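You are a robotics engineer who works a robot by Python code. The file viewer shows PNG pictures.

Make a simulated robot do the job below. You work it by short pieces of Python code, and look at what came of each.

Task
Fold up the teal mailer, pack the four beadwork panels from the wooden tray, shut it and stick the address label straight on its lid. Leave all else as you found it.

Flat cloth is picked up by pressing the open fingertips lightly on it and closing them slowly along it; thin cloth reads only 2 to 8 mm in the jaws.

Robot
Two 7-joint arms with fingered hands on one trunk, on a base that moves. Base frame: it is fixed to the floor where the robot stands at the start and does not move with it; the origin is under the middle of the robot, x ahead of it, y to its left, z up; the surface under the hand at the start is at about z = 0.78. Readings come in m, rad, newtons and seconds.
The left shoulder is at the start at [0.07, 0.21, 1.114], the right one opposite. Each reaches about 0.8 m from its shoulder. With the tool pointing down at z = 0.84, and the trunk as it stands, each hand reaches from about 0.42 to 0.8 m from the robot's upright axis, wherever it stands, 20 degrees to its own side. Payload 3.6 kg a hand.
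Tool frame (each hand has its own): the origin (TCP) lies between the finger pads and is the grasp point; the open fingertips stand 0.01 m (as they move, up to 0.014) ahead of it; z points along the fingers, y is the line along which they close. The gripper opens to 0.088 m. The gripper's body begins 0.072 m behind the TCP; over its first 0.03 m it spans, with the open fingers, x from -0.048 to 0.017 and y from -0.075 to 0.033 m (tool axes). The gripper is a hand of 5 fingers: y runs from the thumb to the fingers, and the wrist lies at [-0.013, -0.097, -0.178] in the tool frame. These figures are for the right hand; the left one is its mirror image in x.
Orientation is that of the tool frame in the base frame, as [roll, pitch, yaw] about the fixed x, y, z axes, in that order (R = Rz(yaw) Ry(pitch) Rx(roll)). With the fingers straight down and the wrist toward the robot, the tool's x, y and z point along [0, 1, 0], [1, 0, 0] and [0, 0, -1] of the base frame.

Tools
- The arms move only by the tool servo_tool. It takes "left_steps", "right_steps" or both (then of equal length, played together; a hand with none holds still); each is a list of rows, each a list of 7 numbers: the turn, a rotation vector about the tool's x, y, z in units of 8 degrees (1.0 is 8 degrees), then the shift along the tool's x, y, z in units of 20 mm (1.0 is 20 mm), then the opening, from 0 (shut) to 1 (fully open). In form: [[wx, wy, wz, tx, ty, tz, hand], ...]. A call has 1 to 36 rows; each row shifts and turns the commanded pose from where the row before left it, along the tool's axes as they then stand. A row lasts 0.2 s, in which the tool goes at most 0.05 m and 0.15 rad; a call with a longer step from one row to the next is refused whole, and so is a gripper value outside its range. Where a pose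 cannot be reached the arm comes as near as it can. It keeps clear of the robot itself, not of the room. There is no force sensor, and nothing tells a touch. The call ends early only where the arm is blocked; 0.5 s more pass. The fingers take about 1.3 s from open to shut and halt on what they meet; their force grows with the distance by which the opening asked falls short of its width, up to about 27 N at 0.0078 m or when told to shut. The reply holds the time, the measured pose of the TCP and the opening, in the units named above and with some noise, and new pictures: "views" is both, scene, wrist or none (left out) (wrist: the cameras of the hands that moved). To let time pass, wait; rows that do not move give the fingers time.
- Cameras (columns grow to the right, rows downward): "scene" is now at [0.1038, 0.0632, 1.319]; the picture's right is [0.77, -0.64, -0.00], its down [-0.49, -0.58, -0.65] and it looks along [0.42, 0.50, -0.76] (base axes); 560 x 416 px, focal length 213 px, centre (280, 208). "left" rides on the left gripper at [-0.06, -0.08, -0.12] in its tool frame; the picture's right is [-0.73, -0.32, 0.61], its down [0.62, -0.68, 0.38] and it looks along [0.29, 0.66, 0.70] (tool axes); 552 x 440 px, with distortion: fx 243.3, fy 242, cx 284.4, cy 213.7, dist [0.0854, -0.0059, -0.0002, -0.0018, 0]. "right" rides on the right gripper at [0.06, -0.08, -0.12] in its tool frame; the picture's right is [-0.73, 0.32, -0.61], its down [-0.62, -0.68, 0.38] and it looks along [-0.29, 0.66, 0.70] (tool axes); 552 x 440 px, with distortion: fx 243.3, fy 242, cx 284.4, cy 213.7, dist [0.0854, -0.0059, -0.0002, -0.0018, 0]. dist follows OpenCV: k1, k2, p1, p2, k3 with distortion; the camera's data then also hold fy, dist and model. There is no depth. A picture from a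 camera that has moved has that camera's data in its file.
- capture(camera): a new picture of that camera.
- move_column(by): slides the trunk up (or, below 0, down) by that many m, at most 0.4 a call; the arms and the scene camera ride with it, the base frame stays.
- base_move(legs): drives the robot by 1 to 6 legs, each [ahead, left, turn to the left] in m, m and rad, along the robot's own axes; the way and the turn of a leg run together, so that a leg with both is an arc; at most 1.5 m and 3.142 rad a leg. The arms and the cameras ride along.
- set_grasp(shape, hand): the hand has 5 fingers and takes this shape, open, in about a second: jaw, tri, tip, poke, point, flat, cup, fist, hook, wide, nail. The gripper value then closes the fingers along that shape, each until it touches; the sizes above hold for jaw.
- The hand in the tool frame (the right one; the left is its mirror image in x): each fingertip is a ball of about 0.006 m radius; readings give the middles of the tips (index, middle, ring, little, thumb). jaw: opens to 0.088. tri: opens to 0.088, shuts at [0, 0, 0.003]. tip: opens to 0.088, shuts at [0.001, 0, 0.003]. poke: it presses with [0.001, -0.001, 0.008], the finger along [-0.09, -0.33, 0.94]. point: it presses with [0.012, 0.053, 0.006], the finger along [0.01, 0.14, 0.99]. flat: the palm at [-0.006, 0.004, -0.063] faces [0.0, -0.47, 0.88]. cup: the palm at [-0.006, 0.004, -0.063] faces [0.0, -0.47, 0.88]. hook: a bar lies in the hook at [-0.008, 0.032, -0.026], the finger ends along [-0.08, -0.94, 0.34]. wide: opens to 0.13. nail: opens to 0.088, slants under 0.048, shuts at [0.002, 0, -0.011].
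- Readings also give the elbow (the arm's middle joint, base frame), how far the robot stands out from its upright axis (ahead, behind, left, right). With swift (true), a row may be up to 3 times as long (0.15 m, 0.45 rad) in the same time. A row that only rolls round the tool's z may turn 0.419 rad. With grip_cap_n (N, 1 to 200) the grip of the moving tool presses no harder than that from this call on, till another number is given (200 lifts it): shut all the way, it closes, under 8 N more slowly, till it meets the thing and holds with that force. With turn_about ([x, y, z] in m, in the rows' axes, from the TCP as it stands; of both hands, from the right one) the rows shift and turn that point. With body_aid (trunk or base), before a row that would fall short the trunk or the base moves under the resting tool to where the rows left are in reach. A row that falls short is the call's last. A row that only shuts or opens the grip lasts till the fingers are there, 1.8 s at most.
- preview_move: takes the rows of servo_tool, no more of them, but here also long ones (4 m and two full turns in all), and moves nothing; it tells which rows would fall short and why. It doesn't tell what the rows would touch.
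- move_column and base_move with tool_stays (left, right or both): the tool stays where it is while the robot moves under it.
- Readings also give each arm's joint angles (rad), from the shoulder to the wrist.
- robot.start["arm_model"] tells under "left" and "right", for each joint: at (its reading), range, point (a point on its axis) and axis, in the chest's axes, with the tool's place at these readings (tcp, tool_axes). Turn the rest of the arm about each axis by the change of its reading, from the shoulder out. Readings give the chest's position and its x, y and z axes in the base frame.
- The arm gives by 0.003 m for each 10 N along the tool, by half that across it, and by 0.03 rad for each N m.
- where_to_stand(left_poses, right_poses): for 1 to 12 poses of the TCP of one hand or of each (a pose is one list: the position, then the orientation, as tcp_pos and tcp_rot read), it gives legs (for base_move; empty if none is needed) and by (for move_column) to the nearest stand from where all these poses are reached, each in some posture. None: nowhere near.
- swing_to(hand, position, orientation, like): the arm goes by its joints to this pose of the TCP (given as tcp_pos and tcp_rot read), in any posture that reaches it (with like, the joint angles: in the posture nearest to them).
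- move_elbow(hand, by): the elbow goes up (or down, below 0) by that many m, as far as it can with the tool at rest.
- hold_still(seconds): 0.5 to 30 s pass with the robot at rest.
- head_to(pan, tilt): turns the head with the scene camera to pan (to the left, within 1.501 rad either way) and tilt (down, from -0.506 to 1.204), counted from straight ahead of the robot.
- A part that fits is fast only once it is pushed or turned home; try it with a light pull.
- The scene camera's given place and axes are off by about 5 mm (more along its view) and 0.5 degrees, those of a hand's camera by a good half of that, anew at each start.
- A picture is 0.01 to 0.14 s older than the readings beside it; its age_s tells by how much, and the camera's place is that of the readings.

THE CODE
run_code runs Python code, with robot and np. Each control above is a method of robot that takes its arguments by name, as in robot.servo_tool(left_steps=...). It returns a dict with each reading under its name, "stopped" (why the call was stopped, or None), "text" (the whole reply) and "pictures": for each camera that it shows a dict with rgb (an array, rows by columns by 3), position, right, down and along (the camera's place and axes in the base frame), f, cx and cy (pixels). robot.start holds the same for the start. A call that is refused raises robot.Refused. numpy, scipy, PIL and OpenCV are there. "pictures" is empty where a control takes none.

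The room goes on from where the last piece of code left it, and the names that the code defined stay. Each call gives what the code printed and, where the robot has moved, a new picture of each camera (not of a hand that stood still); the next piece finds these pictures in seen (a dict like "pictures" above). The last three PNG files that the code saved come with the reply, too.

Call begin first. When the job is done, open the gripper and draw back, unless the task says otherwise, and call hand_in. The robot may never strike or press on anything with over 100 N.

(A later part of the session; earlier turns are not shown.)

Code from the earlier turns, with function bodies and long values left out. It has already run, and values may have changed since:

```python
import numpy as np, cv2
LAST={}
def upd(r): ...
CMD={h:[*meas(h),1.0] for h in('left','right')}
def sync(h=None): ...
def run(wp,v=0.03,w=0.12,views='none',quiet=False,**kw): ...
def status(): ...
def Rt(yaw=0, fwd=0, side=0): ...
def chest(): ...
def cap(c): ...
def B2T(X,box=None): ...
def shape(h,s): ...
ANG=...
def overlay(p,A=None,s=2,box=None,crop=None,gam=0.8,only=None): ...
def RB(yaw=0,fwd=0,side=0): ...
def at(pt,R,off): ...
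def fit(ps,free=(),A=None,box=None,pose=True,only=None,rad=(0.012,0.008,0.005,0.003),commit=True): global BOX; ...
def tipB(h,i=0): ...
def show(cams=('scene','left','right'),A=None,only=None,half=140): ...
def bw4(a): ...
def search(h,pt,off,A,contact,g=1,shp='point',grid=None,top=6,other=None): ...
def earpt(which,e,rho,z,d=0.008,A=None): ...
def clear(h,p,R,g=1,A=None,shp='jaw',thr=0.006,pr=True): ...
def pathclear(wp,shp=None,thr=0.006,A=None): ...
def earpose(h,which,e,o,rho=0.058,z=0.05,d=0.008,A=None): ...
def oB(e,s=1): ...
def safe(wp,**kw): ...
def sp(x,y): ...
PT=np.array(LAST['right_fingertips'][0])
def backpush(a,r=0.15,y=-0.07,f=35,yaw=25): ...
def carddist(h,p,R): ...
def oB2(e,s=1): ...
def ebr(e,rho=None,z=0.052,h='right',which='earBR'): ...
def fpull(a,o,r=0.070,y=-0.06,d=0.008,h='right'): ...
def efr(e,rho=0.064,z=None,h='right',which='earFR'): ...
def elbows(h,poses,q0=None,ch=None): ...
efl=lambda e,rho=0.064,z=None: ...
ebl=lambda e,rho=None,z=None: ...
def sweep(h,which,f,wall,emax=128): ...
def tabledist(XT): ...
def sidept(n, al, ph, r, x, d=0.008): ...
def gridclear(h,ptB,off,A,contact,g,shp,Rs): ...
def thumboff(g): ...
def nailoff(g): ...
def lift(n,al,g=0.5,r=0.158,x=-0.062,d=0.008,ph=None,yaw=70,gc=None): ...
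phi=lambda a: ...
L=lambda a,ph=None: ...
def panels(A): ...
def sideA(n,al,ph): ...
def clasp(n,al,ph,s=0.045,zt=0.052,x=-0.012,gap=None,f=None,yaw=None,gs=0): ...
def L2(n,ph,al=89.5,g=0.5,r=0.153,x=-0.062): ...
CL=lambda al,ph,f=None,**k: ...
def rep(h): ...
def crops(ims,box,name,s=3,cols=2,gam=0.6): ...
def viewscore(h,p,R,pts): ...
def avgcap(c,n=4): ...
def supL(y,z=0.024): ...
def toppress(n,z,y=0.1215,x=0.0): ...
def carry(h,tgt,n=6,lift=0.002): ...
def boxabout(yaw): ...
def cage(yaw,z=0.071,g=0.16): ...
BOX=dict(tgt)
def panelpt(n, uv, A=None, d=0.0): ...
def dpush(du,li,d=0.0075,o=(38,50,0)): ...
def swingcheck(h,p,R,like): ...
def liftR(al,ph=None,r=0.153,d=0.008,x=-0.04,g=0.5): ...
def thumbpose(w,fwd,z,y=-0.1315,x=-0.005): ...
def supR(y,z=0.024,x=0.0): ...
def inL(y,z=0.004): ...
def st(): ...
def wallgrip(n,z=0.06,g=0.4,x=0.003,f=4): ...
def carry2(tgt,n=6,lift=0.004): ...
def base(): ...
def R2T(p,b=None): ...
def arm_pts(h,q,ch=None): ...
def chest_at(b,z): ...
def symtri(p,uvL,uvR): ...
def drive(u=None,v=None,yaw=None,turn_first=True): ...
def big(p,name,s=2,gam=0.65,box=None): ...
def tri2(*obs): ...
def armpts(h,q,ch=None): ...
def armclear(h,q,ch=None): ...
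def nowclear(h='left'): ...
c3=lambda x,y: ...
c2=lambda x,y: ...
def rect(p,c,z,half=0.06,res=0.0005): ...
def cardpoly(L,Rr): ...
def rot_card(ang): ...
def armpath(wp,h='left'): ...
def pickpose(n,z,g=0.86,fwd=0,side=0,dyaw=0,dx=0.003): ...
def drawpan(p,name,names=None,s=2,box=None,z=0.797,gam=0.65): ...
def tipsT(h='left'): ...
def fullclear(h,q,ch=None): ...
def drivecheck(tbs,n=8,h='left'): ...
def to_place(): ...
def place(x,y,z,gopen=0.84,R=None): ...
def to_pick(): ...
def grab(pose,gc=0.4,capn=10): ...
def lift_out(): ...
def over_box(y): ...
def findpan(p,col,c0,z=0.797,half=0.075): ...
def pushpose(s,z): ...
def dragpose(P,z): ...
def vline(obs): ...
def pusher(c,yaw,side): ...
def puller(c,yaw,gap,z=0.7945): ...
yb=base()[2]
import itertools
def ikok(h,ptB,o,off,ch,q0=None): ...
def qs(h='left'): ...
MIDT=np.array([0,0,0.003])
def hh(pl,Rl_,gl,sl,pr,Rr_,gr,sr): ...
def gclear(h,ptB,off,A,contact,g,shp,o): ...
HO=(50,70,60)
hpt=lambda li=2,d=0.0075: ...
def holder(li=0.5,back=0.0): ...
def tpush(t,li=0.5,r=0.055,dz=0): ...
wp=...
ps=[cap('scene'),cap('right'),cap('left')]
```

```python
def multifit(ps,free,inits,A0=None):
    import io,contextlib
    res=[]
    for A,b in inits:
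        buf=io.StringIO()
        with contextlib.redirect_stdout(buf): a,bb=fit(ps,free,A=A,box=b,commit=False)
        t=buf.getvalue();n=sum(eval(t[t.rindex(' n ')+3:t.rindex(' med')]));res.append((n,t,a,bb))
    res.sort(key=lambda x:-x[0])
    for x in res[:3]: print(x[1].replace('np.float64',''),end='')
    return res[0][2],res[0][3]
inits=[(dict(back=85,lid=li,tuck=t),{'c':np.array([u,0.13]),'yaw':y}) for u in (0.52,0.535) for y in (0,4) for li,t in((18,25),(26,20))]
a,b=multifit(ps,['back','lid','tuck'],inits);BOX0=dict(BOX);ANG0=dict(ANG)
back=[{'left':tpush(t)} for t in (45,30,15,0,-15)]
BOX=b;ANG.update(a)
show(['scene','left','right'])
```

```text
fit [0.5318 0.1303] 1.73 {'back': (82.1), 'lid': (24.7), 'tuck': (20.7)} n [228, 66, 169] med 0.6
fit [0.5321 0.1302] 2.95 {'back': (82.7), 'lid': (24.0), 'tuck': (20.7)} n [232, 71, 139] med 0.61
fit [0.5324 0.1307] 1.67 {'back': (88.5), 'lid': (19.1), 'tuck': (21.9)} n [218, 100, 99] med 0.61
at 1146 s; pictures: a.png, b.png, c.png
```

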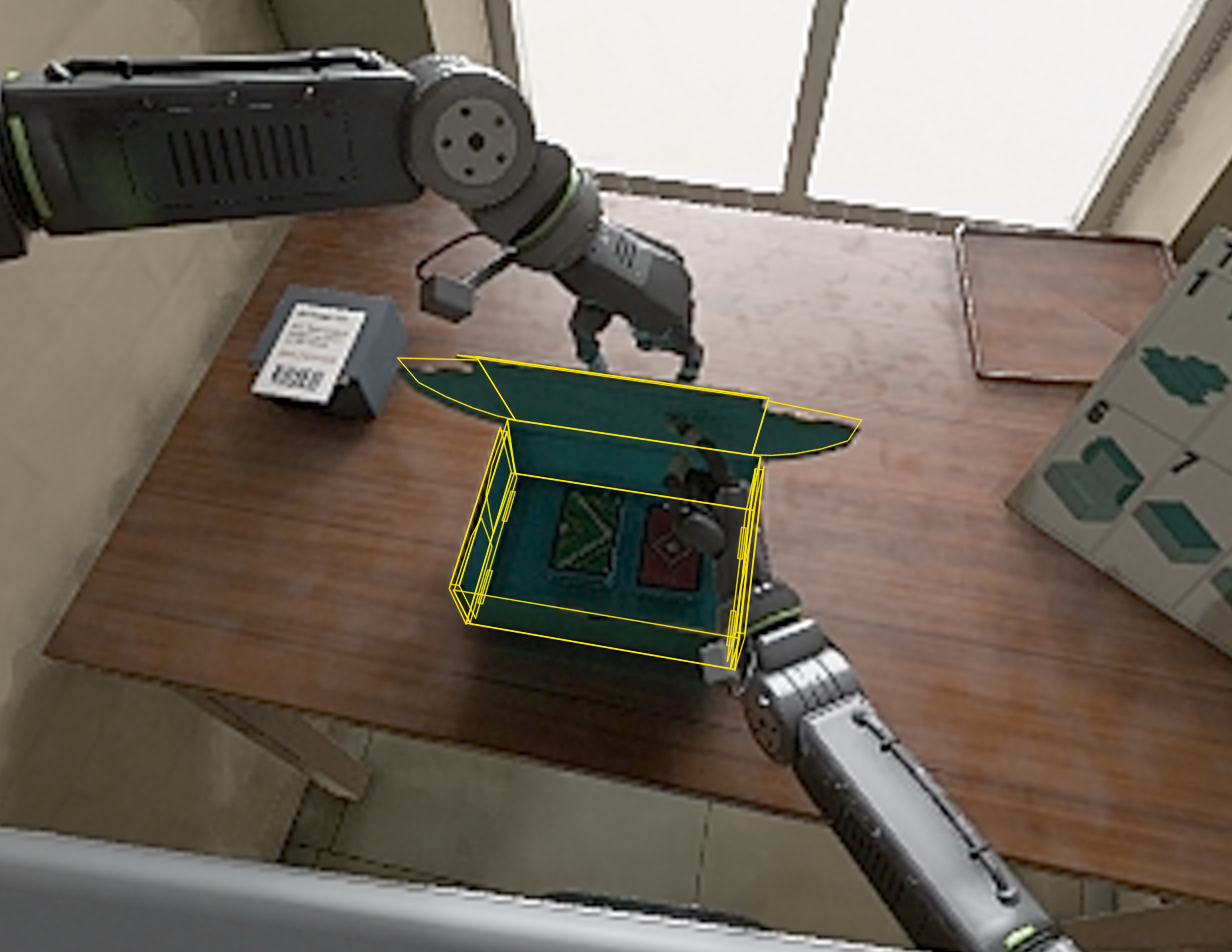

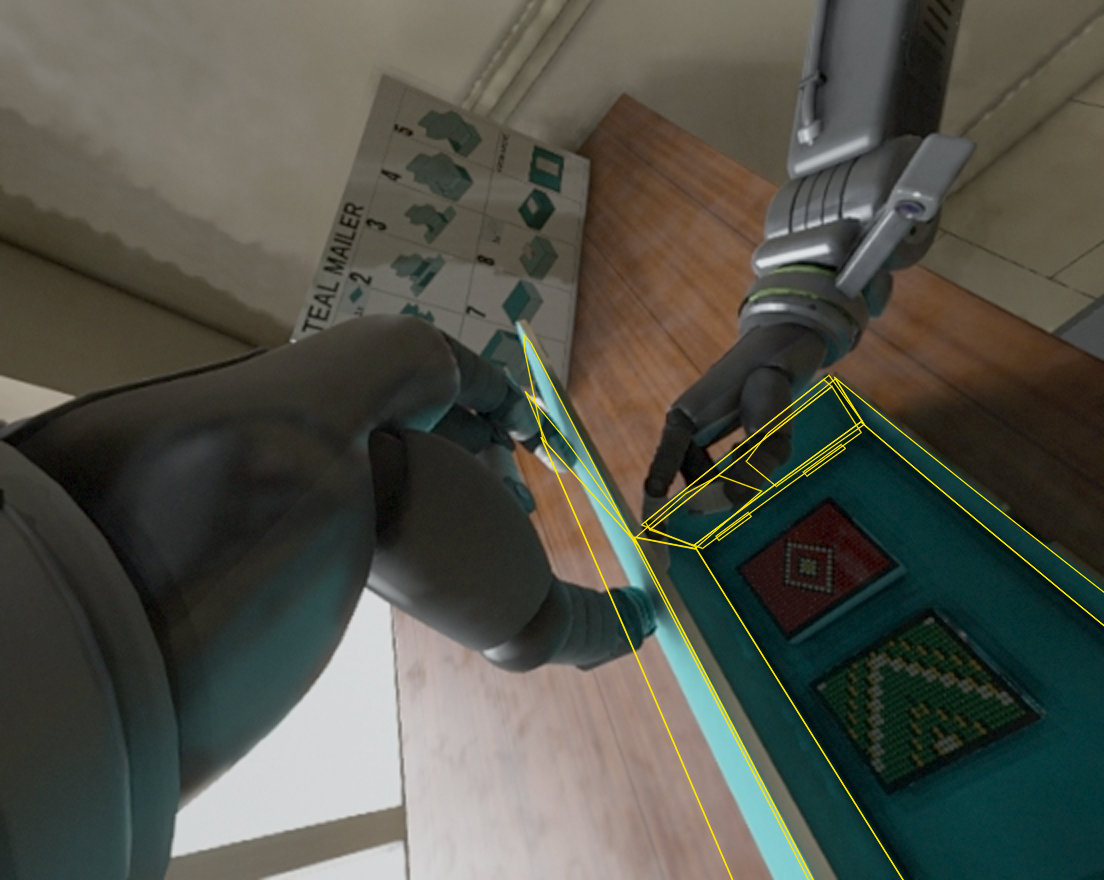

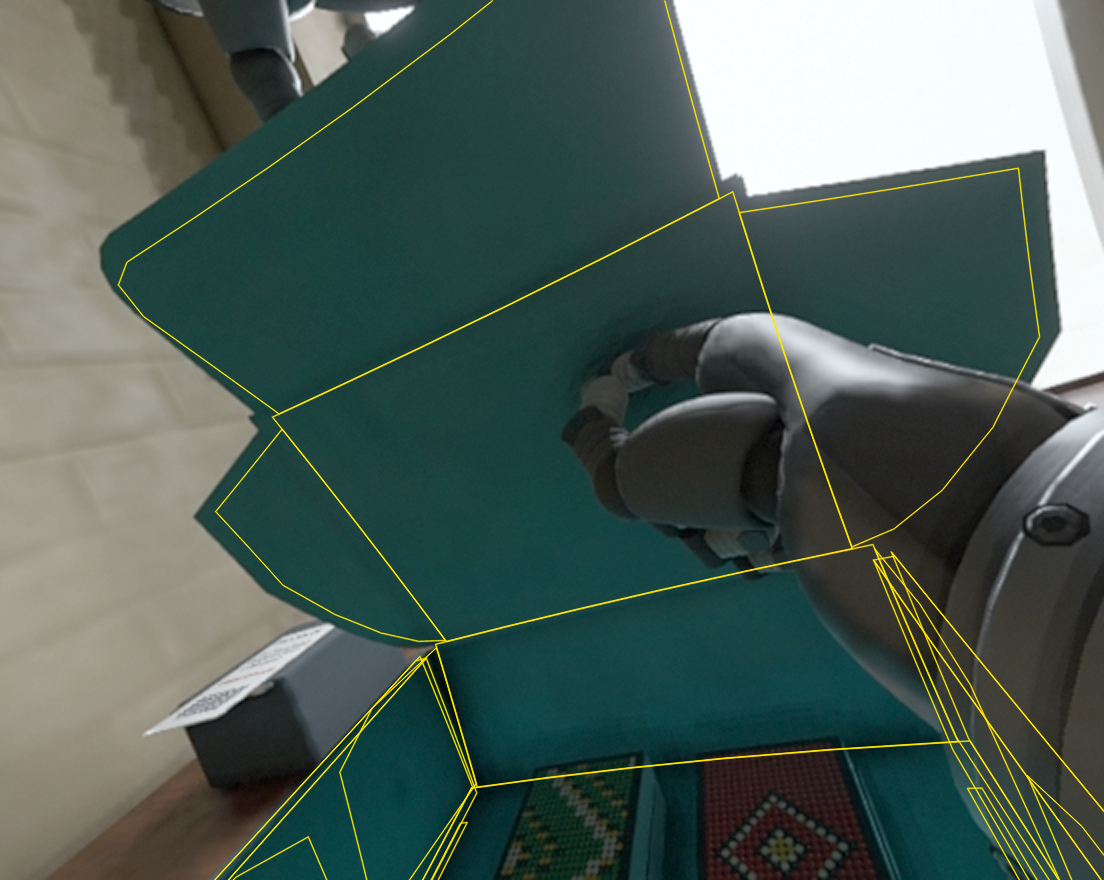

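```python
p,R,g=CMD['left']
wp=[{'left':(p+[0.03,0,0.015],R,g)},{'left':(p+[0.075,0,0.03],RB(-90,0,-8),g)},{'left':(p+[0.085,0,0.085],RB(-90,0,0),g)}]
safe(wp,v=0.012)
pr,Rr,_=CMD['right']
safe([{'right':(pr-0.05*Rr[:,2],Rr,1)}],v=0.02)
ps=[cap('scene'),cap('right'),cap('left')]
inits=[(dict(back=85,lid=li,tuck=0),{'c':np.array([u,0.13]),'yaw':y}) for u in (0.51,0.53) for y in (0,3) for li in(0,5)]
a,b=multifit(ps,['back','lid','tuck'],inits);BOX=b;ANG.update(a)
show()
```

```text
left at [0.6341 0.1101 1.1481] err mm [ 4.8 -1.5 -0.7] deg [ 0.4 -0.   0. ] w 0.0438
right at [0.5154 0.0534 0.9498] err mm [-0.5  0.4 -0. ] deg [ 0.   0.1 -0.1] w 0.0805
fit [0.5293 0.1301] 2.46 {'back': (85.6), 'lid': (7.4), 'tuck': (5.3)} n [206, 117, 203] med 0.37
fit [0.53   0.1303] 2.0 {'back': (88.6), 'lid': (3.2), 'tuck': (620.8)} n [204, 107, 193] med 0.5
fit [0.5356 0.1307] 2.68 {'back': (89.2), 'lid': (4.2), 'tuck': (-204.8)} n [246, 117, 98] med 0.52
at 1150 s; pictures: scene, right, left, a.png, b.png, c.png
```

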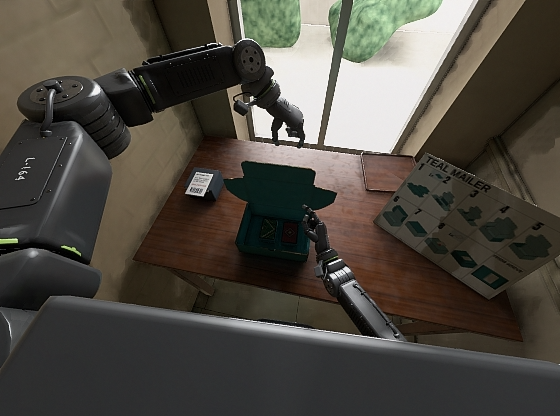

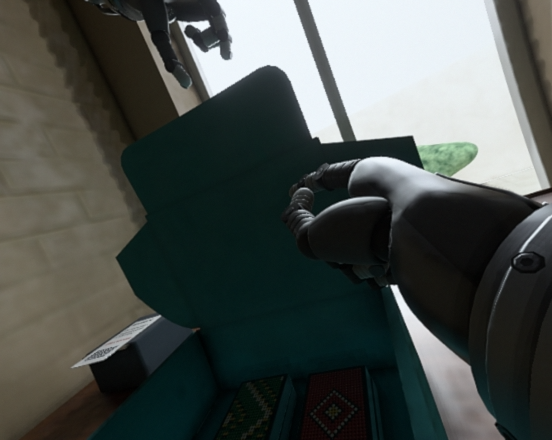

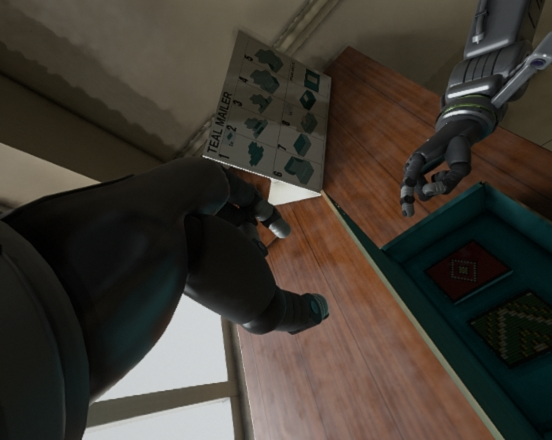

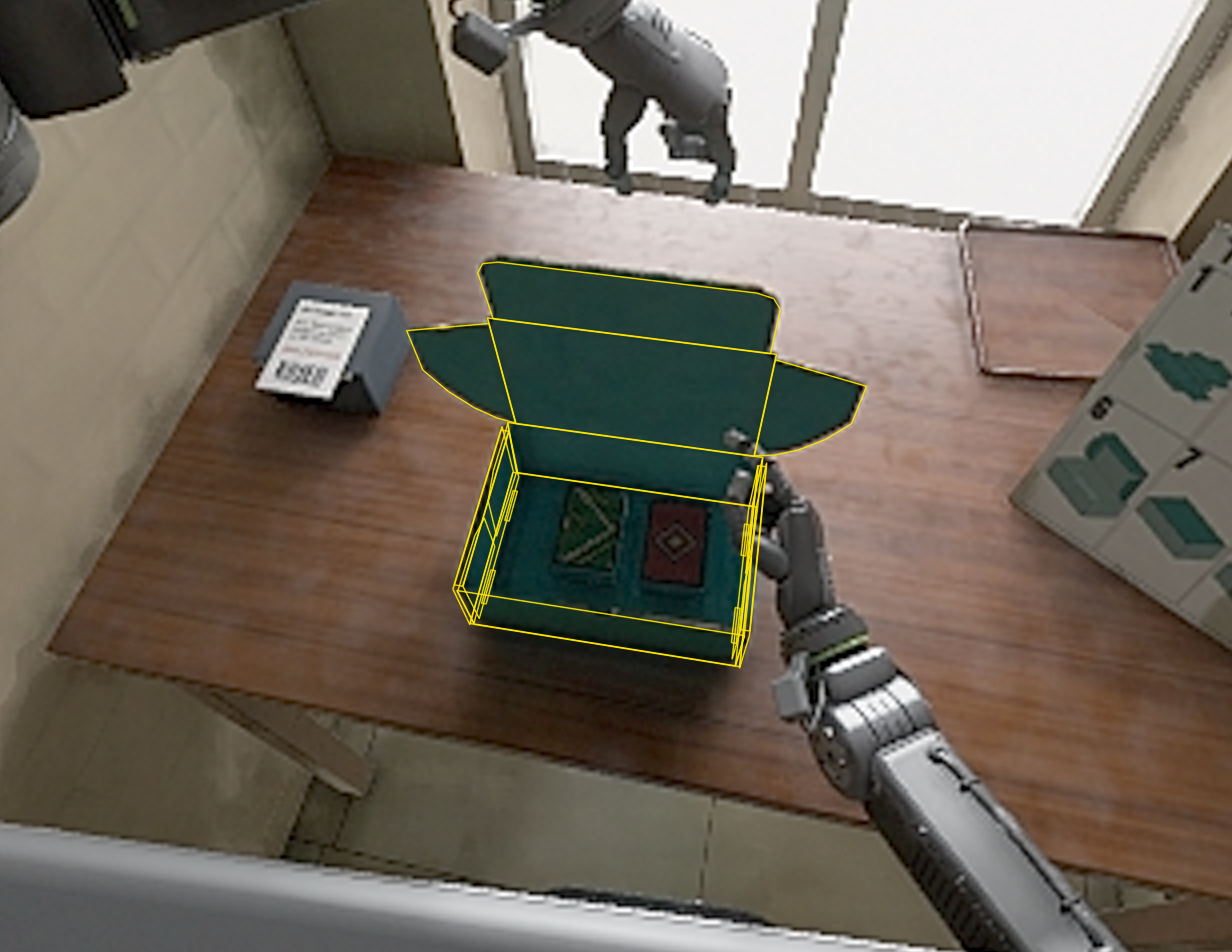

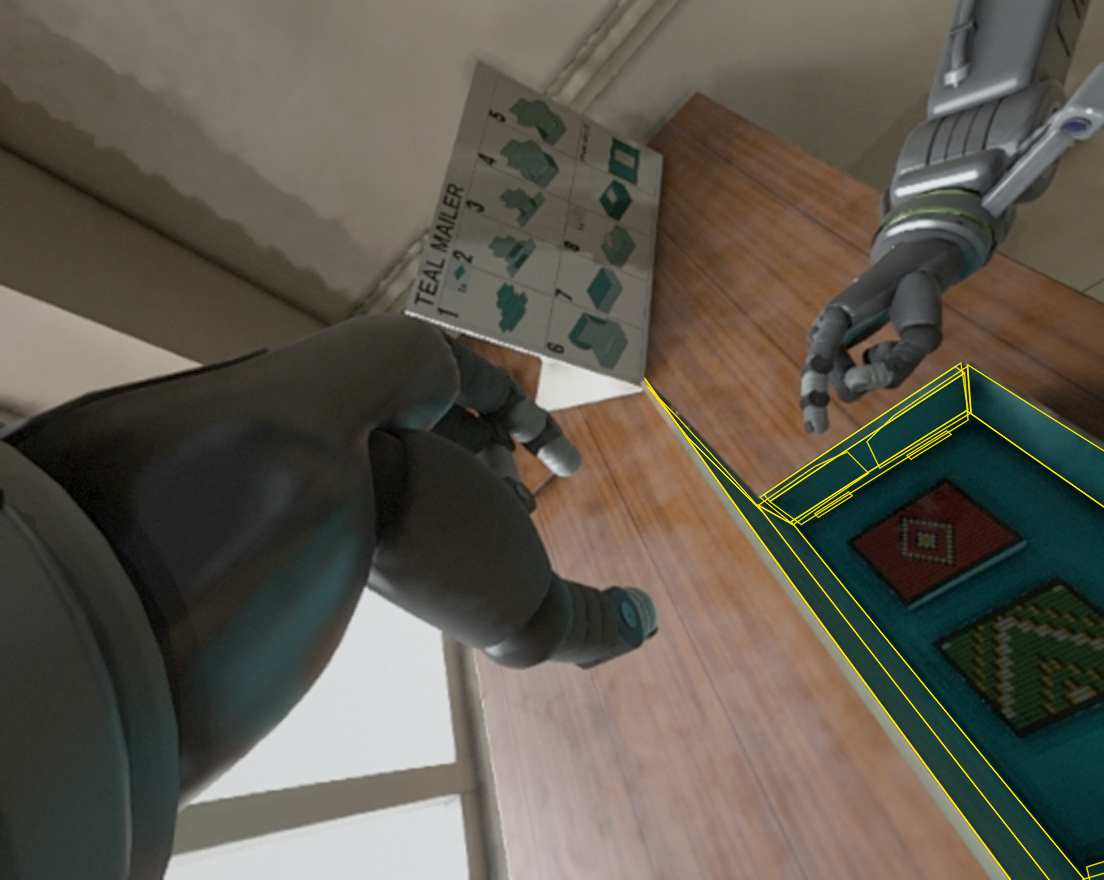

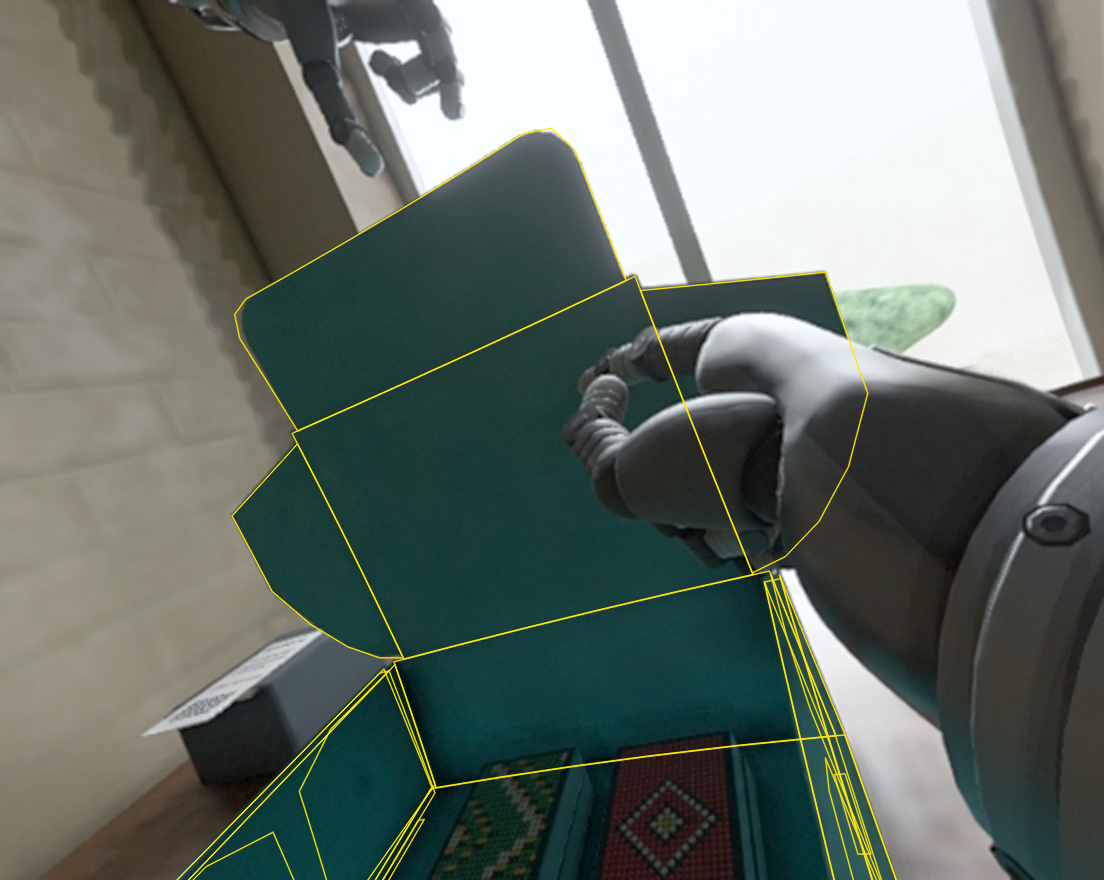

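```python
ANG.update(back=85.5);ch=chest();LI=27
grid=list(itertools.product(range(40,121,10),range(30,111,10),range(-30,121,15)));Rs=np.array([Rt(*o) for o in grid])
for s,yh in [(0.146,-0.075),(0.146,-0.06),(0.142,-0.085)]:
    pt=panelpt('lid',(0.165+s,yh),dict(lid=LI),0.0075)
    sc=np.min([gridclear('right',pt,PT,dict(tuck=t,lid=LI),(['index'],['lid','dustR']),1,'point',Rs) for t in (0,60,108)],0)
    print('holder',s,yh,np.round(pt,3));n=0
    for i in np.argsort(-sc)[:50]:
        q,e,mg,el=ikok('right',pt,grid[i],PT,ch)
        if e<0.001 and mg>0.2:
            print('   ',grid[i],round(sc[i],4),gclear('right',pt,PT,dict(tuck=108,lid=LI),(['index'],['lid','dustR']),1,'point',grid[i]),np.round(q,2),round(mg,2),np.round(el,2));n+=1
            if n>=4: break
```

```text
holder 0.146 -0.075 [ 0.026 -0.075  0.217]
    (40, 30, 75) -0.0008 (-0.0008, 'palm-dustR') [ 0.35  0.73 -1.08  1.67 -0.01  0.29  1.99] 0.85 [ 0.28 -0.36  1.11]
    (70, 90, 30) -0.0011 (-0.0011, 'index-tuck') [ 0.22  0.17 -0.69  0.87  0.01  1.2   0.93] 0.22 [ 0.26 -0.21  1.04]
    (50, 40, 75) -0.0013 (-0.0013, 'palm-dustR') [ 0.33  0.71 -1.06  1.62  0.    0.36  1.94] 0.89 [ 0.27 -0.35  1.1 ]
    (60, 50, 75) -0.0014 (-0.0014, 'thumb-tuck') [ 0.32  0.68 -1.04  1.58  0.02  0.42  1.9 ] 0.94 [ 0.27 -0.35  1.1 ]
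holder 0.146 -0.06 [ 0.026 -0.06   0.217]
    (90, 100, 45) -0.0005 (-0.0005, 'thenar-tuck') [ 0.27  0.16 -0.8   0.83  0.07  1.21  1.26] 0.2 [ 0.27 -0.2   1.04]
    (70, 90, 30) -0.0029 (-0.0029, 'index-tuck') [ 0.23  0.13 -0.69  0.85 -0.    1.19  0.92] 0.22 [ 0.26 -0.2   1.04]
    (70, 60, 75) -0.0036 (-0.0036, 'middle-tuck') [ 0.31  0.62 -1.03  1.52  0.02  0.47  1.88] 0.95 [ 0.27 -0.33  1.09]
    (80, 70, 75) -0.0037 (-0.0037, 'thumb-tuck') [ 0.31  0.59 -1.03  1.47  0.03  0.54  1.86] 0.88 [ 0.27 -0.32  1.08]
holder 0.142 -0.085 [ 0.027 -0.085  0.213]
    (80, 100, 45) 0.0011 (0.0011, 'thumb-tuck') [ 0.17  0.16 -0.7   0.92  0.11  1.16  1.14] 0.25 [ 0.24 -0.21  1.04]
    (120, 110, 105) 0.0009 (0.0009, 'middle-tuck') [ 0.68  0.86 -1.49  1.77  0.77  0.22  1.78] 0.74 [ 0.32 -0.38  1.16]
    (80, 90, 45) 0.0009 (0.0009, 'thumb-tuck') [ 0.2   0.29 -0.77  1.04  0.05  1.04  1.23] 0.37 [ 0.25 -0.24  1.04]
    (110, 100, 105) 0.0005 (0.0005, 'thumb-tuck') [ 0.68  0.85 -1.5   1.76  0.77  0.26  1.82] 0.76 [ 0.32 -0.38  1.16]
at 1150 s; pictures: none, as the robot has not moved
```

```python
LI=18;TA=[(5,0.012),(30,0.018),(60,0.029),(85,0.041),(105,0.052)]
grid=list(itertools.product(range(20,91,10),range(50,101,10),range(15,91,15)));Rs=np.array([Rt(*o) for o in grid])
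for yh in (-0.04,-0.06):
    sc=np.min([gridclear('right',panelpt('lid',(0.325-a,yh),dict(lid=LI),0.0075),PT,dict(tuck=t,lid=LI),(['index'],['lid','dustR']),1,'point',Rs) for t,a in TA],0)
    print('holder',yh);n=0
    for i in np.argsort(-sc)[:50]:
        q,e,mg,el=ikok('right',panelpt('lid',(0.30,yh),dict(lid=LI),0.0075),grid[i],PT,ch)
        if e<0.001 and mg>0.25:
            print('   ',grid[i],round(sc[i],4),[gclear('right',panelpt('lid',(0.325-a,yh),dict(lid=LI),0.0075),PT,dict(tuck=t,lid=LI),(['index'],['lid','dustR']),1,'point',grid[i]) for t,a in TA[::2]],round(mg,2));n+=1
            if n>=5: break
```

```text
holder -0.04
    (50, 70, 30) 0.0068 [(0.0068, 'index-tuck'), (0.0084, 'little-dustR'), (0.0084, 'little-dustR')] 0.74
    (40, 60, 45) 0.0066 [(0.0066, 'index-tuck'), (0.013, 'index-lid'), (0.0094, 'palm-tuck')] 0.73
    (50, 70, 45) 0.0066 [(0.0066, 'index-tuck'), (0.013, 'index-lid'), (0.0088, 'wrist-sideR')] 0.75
    (20, 70, 45) 0.0064 [(0.0064, 'index-tuck'), (0.0184, 'index-lid'), (0.008, 'index-tuck')] 0.4
    (50, 60, 60) 0.0064 [(0.0064, 'index-tuck'), (0.0104, 'index-lid'), (0.0095, 'thenar-tuck')] 0.85
holder -0.06
    (40, 70, 15) 0.007 [(0.007, 'index-tuck'), (0.0124, 'ring-lid'), (0.0088, 'index-tuck')] 0.72
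    (50, 70, 30) 0.0068 [(0.0068, 'index-tuck'), (0.0096, 'little-dustR'), (0.0096, 'little-dustR')] 0.72
    (40, 70, 30) 0.0067 [(0.0067, 'index-tuck'), (0.0153, 'index-lid'), (0.0103, 'wrist-sideR')] 0.72
    (40, 60, 45) 0.0066 [(0.0066, 'index-tuck'), (0.013, 'index-lid'), (0.0123, 'index-tuck')] 0.79
    (50, 70, 45) 0.0066 [(0.0066, 'index-tuck'), (0.013, 'index-lid'), (0.013, 'index-lid')] 0.8
at 1150 s; pictures: none, as the robot has not moved
```

```python
HO=(45,65,45)
def holder(a,li=LI,back=0.0):
    R=RB(*HO);return at(B2T(panelpt('lid',(0.325-a,-0.05),dict(lid=li),0.0075)),R,PT)-back*R[:,2],R,1.0
def tpush(t,li=LI,r=0.059,dz=0):
    s=np.interp(t+li,[0,30,60,90,125],[-14,-6,3,5,8]);R=RB(-90,0,s)
    return at(B2T(panelpt('tuck',(0.325+r,-0.04),dict(tuck=t,lid=li),-0.0075))+[0,0,dz],R,MIDT),R,0.5
for t,a in TA:
    l=tpush(t);h_=holder(a);print(t,'hh %.3f'%hh(l[0],l[1],0.5,'tip',h_[0],h_[1],1,'point'),end='');clear('left',*l[:2],0.5,dict(tuck=t,lid=LI),'tip',0.01,True);clear('right',*h_[:2],1,dict(tuck=t,lid=LI),'point',0.008,True)
wp=[{'left':tpush(-12,7,dz=0.05),'right':holder(0.012,LI,0.03)},{'left':tpush(-8,7),'right':holder(0.012)}]
pathclear(wp,thr=0.01);safe(wp,v=0.025)
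safe([{'left':tpush(5,9)},{'left':tpush(8,14)},{'left':tpush(10,18)}],v=0.012)
ANG.update(lid=18,tuck=10);ps=[cap('scene'),cap('right'),cap('left')];fit(ps,['back','lid','tuck'],commit=False)
show(['scene','left','right'])
```

```text
5 hh 0.056    {'index-tuck': -4, 'thumb-tuck': 0}
    {'index-lid': 0, 'index-tuck': 7}
30 hh 0.053    {'index-tuck': -3, 'thumb-tuck': 0}
    {'index-lid': 0}
60 hh 0.049    {'index-tuck': -1, 'thumb-tuck': 0}
    {'index-lid': 0}
85 hh 0.040    {'thumb-tuck': 0, 'index-tuck': 1}
    {'index-lid': 0}
105 hh 0.031    {'thumb-tuck': 0, 'index-tuck': 3}
    {'index-lid': 0}
left 7 {}
right 7 {}
left at [0.629  0.0927 1.0849] err mm [ 2.7 -1.5 -0.6] deg [ 0.  -0.   0.1] w 0.0438
right at [0.542  0.0847 0.9618] err mm [-0.5  0.1 -1.5] deg [ 0.2 -0.1 -0.1] w 0.0805
left at [0.5696 0.089  1.0814] err mm [ 3.8 -2.7  1. ] deg [ 0.  -0.1  0.2] w 0.0435
fit [0.532  0.1298] 2.28 {'back': np.float64(87.5), 'lid': np.float64(15.7), 'tuck': np.float64(5.1)} n [259, 102, 185] med 0.55
at 1153 s; pictures: scene, right, left, a.png, b.png, c.png
```

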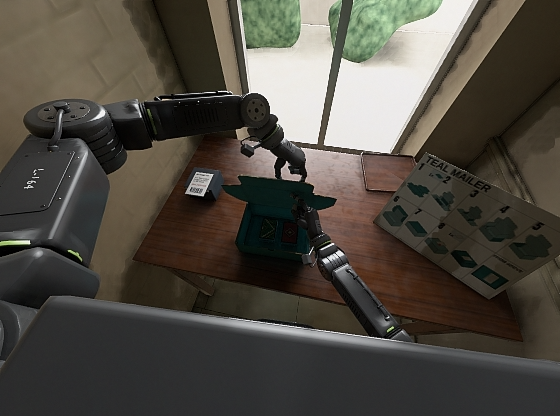

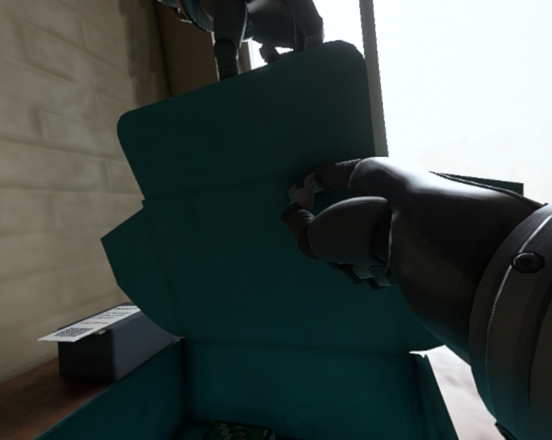

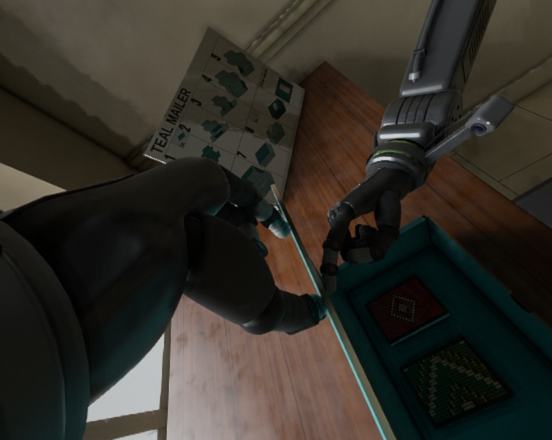

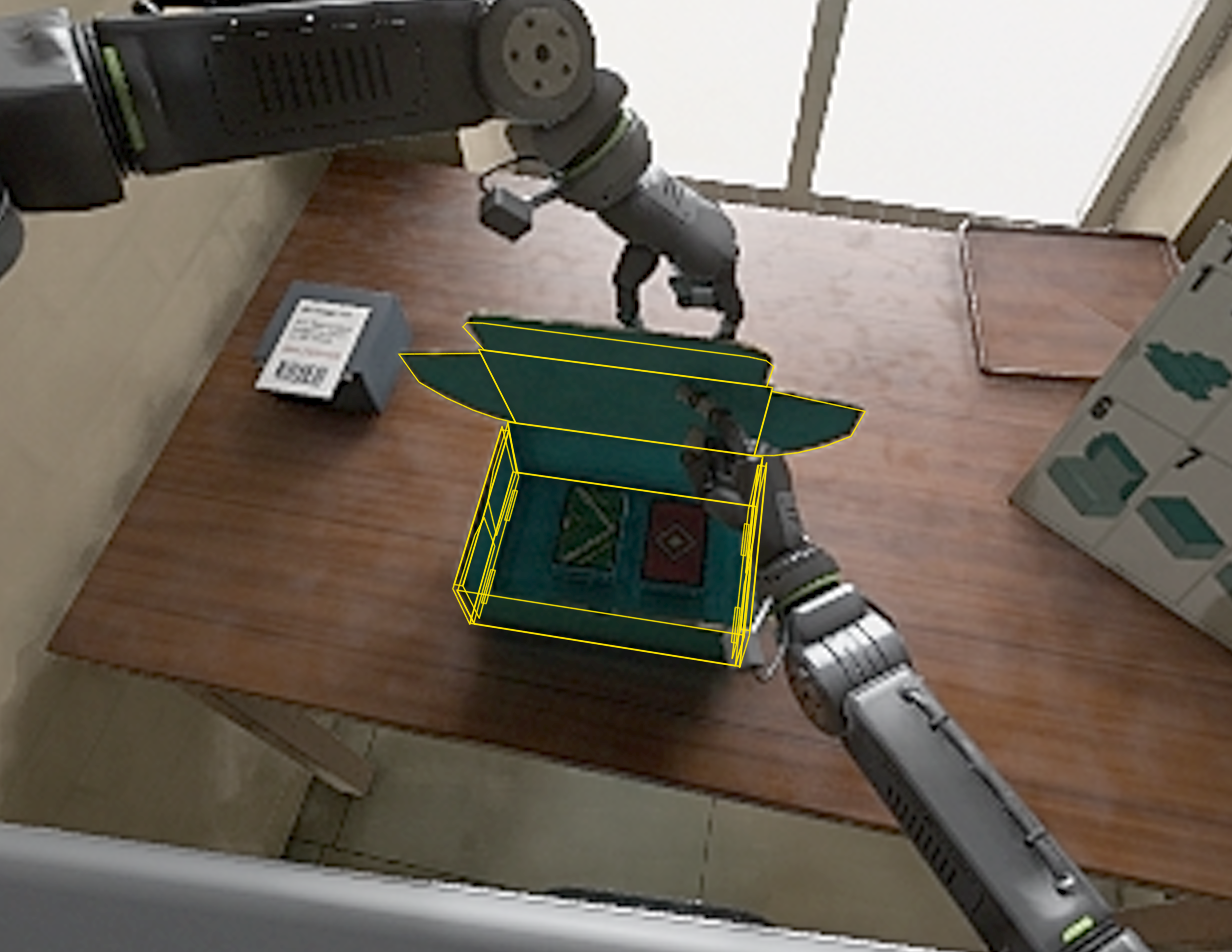

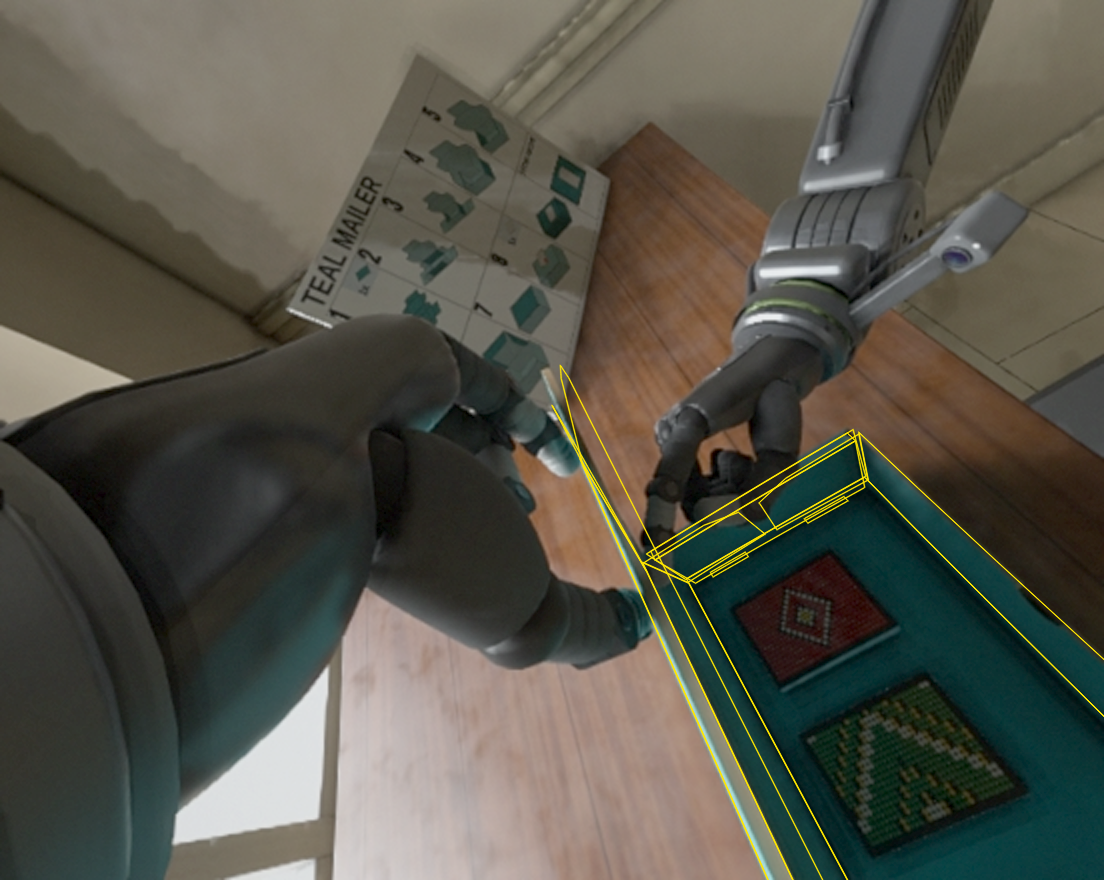

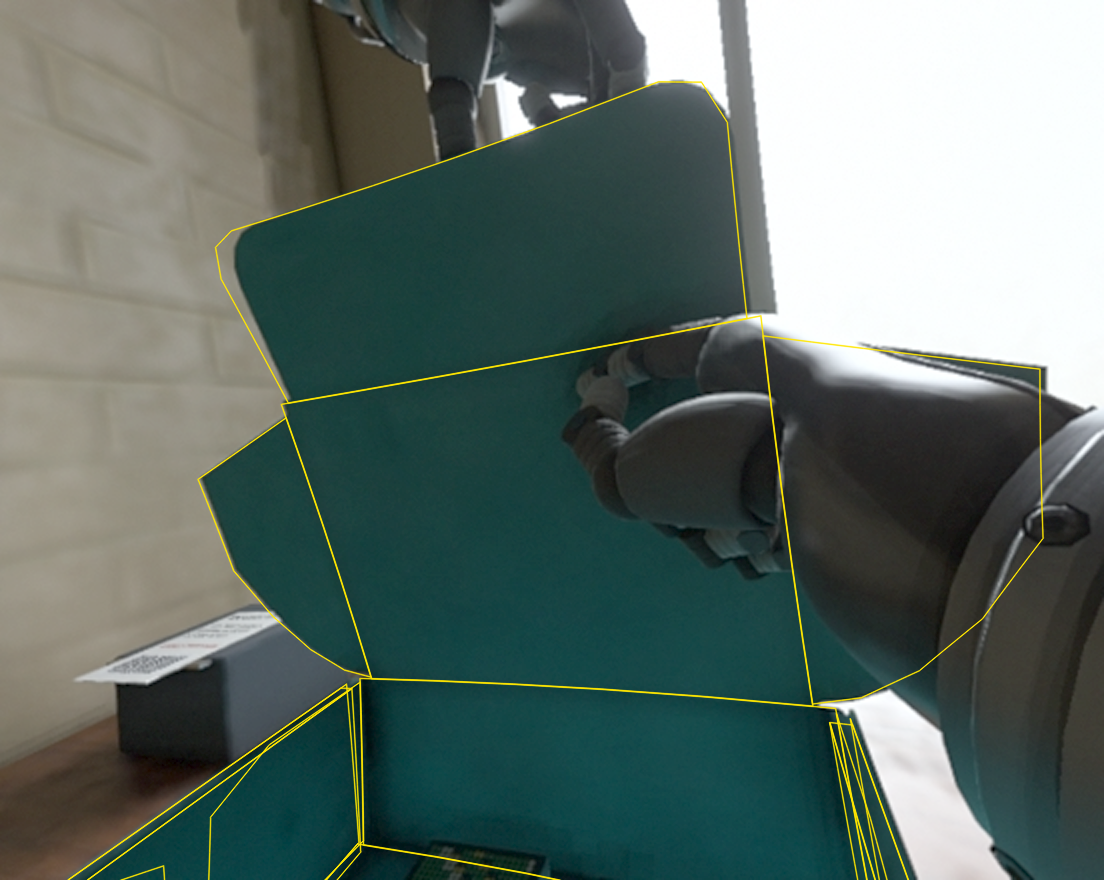

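```python
import inspect
status()
print(BOX, ANG)
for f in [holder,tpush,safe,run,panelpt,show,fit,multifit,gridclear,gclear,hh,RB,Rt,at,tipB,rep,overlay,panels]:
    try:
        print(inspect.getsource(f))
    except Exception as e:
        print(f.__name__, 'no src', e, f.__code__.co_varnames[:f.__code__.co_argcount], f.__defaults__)
```

```text
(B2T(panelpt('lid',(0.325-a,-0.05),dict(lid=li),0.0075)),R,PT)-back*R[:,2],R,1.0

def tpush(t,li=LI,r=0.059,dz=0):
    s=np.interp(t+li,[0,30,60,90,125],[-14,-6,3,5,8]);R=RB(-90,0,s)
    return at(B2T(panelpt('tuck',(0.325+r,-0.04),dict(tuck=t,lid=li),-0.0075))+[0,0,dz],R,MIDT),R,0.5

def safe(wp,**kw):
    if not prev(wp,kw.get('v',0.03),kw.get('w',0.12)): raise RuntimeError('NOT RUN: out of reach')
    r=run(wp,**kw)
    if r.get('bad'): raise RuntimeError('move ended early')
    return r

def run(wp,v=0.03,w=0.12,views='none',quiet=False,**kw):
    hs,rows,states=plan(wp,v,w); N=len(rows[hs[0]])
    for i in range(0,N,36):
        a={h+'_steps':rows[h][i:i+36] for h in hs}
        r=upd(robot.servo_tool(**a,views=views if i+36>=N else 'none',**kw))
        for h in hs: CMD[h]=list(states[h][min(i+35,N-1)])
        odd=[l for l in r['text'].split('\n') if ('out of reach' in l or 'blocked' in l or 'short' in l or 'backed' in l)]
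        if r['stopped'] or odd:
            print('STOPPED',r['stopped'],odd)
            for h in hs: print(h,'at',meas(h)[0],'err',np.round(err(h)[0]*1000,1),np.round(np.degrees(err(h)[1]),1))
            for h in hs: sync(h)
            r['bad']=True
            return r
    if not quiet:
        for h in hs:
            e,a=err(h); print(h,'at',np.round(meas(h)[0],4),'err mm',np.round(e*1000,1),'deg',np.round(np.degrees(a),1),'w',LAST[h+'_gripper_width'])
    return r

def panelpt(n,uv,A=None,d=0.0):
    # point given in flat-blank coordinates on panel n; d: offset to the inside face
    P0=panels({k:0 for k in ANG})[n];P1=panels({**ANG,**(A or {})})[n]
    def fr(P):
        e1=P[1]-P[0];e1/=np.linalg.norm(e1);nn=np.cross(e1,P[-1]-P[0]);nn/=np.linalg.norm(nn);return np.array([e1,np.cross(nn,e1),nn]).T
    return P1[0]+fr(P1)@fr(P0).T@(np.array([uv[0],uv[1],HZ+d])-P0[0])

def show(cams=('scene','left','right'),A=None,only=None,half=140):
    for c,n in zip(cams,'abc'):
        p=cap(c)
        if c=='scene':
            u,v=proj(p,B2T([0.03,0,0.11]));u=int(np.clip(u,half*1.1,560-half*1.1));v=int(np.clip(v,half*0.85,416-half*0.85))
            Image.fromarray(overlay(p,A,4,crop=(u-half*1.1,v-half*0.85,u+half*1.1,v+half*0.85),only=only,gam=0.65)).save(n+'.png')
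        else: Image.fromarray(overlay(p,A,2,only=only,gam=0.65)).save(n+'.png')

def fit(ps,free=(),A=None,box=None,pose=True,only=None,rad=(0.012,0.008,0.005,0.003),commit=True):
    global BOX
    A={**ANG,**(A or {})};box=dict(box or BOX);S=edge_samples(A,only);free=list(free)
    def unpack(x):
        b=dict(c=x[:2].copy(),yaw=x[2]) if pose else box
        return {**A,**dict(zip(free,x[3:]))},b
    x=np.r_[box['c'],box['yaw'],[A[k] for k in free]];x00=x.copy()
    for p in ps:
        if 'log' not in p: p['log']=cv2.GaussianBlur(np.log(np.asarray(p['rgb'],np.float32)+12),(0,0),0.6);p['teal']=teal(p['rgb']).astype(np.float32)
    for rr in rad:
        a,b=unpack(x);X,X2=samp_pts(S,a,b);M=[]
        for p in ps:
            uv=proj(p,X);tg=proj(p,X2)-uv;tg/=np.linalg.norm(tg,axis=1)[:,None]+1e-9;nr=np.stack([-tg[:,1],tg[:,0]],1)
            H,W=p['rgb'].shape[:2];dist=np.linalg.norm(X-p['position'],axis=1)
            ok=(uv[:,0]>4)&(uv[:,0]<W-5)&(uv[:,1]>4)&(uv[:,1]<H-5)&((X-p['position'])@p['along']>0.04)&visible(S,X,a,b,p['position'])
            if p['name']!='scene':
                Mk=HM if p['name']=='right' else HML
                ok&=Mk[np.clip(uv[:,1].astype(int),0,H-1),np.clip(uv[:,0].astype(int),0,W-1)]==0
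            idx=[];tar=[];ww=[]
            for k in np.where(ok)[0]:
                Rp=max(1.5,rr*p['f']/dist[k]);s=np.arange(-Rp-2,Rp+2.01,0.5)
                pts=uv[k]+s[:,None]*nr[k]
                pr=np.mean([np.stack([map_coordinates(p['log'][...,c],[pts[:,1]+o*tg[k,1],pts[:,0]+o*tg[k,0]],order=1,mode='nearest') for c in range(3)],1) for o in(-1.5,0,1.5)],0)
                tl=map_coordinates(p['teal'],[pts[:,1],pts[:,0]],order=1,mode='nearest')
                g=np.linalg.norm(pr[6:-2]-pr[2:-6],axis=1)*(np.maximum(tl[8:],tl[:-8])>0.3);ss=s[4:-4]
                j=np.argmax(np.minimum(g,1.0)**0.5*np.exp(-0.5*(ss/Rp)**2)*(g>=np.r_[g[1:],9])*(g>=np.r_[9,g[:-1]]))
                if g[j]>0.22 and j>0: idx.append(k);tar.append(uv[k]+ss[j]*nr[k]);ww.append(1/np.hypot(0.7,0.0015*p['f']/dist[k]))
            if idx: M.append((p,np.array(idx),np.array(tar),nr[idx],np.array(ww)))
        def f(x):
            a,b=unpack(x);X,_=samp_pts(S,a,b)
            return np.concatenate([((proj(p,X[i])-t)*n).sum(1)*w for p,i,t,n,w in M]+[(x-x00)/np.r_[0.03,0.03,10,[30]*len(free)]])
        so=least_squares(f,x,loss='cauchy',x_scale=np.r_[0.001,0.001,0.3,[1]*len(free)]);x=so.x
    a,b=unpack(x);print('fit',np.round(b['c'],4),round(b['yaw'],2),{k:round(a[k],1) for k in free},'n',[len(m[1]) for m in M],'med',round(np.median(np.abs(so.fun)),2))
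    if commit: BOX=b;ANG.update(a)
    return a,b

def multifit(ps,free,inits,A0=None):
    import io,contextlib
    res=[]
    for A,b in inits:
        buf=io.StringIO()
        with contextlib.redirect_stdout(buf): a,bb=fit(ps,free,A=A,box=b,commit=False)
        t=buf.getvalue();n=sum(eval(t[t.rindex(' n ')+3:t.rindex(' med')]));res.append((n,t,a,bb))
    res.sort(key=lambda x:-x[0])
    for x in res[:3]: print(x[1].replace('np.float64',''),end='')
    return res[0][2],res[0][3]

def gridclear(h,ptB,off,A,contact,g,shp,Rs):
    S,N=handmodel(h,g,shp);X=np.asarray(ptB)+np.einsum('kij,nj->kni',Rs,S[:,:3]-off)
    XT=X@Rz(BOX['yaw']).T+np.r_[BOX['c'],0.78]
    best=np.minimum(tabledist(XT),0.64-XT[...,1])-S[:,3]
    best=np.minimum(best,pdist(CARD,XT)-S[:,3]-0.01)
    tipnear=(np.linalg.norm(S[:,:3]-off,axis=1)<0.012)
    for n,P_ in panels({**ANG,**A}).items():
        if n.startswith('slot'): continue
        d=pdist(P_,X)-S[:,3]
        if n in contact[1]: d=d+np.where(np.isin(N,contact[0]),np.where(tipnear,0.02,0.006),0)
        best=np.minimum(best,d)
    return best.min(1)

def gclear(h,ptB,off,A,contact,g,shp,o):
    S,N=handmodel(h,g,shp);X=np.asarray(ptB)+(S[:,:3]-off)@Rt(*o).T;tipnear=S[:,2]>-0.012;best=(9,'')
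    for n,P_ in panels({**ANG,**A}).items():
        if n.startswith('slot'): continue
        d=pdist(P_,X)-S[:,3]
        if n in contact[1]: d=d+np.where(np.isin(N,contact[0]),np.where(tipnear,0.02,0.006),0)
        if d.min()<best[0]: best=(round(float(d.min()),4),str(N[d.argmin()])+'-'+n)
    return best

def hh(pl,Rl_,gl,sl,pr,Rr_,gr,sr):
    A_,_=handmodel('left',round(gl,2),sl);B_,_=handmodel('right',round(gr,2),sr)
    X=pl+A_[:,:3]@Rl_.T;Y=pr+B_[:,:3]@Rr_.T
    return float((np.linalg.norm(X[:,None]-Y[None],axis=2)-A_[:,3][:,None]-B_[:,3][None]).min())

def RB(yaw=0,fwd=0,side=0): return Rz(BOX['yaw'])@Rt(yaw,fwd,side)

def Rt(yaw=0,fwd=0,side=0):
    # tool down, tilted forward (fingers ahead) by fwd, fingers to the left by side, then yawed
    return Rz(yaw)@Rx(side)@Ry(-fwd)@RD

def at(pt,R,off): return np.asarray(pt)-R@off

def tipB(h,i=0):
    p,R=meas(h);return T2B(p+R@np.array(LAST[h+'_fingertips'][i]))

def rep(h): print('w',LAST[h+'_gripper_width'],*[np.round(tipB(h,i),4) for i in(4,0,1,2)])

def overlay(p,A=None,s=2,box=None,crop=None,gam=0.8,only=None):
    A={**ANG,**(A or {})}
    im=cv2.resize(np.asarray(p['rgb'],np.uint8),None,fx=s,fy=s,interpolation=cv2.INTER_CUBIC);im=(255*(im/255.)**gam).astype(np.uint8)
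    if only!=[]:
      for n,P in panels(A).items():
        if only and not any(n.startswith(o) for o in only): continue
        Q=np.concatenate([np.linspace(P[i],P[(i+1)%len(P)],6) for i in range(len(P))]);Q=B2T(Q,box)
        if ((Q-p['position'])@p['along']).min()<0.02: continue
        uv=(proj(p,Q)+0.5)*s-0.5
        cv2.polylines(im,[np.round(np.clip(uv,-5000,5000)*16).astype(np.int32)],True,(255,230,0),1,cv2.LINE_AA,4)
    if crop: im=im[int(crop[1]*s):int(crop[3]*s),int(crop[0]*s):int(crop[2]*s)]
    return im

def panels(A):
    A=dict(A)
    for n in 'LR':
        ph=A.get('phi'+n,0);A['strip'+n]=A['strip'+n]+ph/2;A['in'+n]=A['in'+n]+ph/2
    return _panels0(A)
at 1153 s; pictures: none, as the robot has not moved
```

```python
status()
print(BOX, ANG)
show()
```

```text
left [0.5696 0.089  1.0814] z [-0.11 -0.   -0.99] y [ 0.05 -1.   -0.  ] w 0.0435 tip q [1.504, 0.532, -1.717, 1.51, 2.065, -0.96, -0.806] elbow [0.391 0.393 1.311]
right [0.5418 0.0853 0.9619] z [ 0.4   0.87 -0.29] y [ 0.76 -0.13  0.64] w 0.0805 point q [-0.028, 0.25, -0.623, 1.532, 0.227, 0.358, 0.757] elbow [ 0.186 -0.236  1.034]
base [0.078 0.025 0.   ] 4.8 chest z 1.3337 out [0.588, 0.267, 0.411, 0.342]
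{'c': array([0.52925926, 0.13010527]), 'yaw': np.float64(2.460593161039181)} {'front': np.float64(88.63328211040397), 'back': 85.5, 'lid': 18, 'tuck': 10, 'dustL': -1, 'dustR': -3.5, 'earFL': 90, 'earFR': 90, 'earBL': 90, 'earBR': 90, 'sideL': 90, 'sideR': 90, 'stripL': 0, 'stripR': 0, 'inL': 0, 'inR': 0, 'phiL': 180, 'phiR': 180}
at 1153 s; pictures: a.png, b.png, c.png
```

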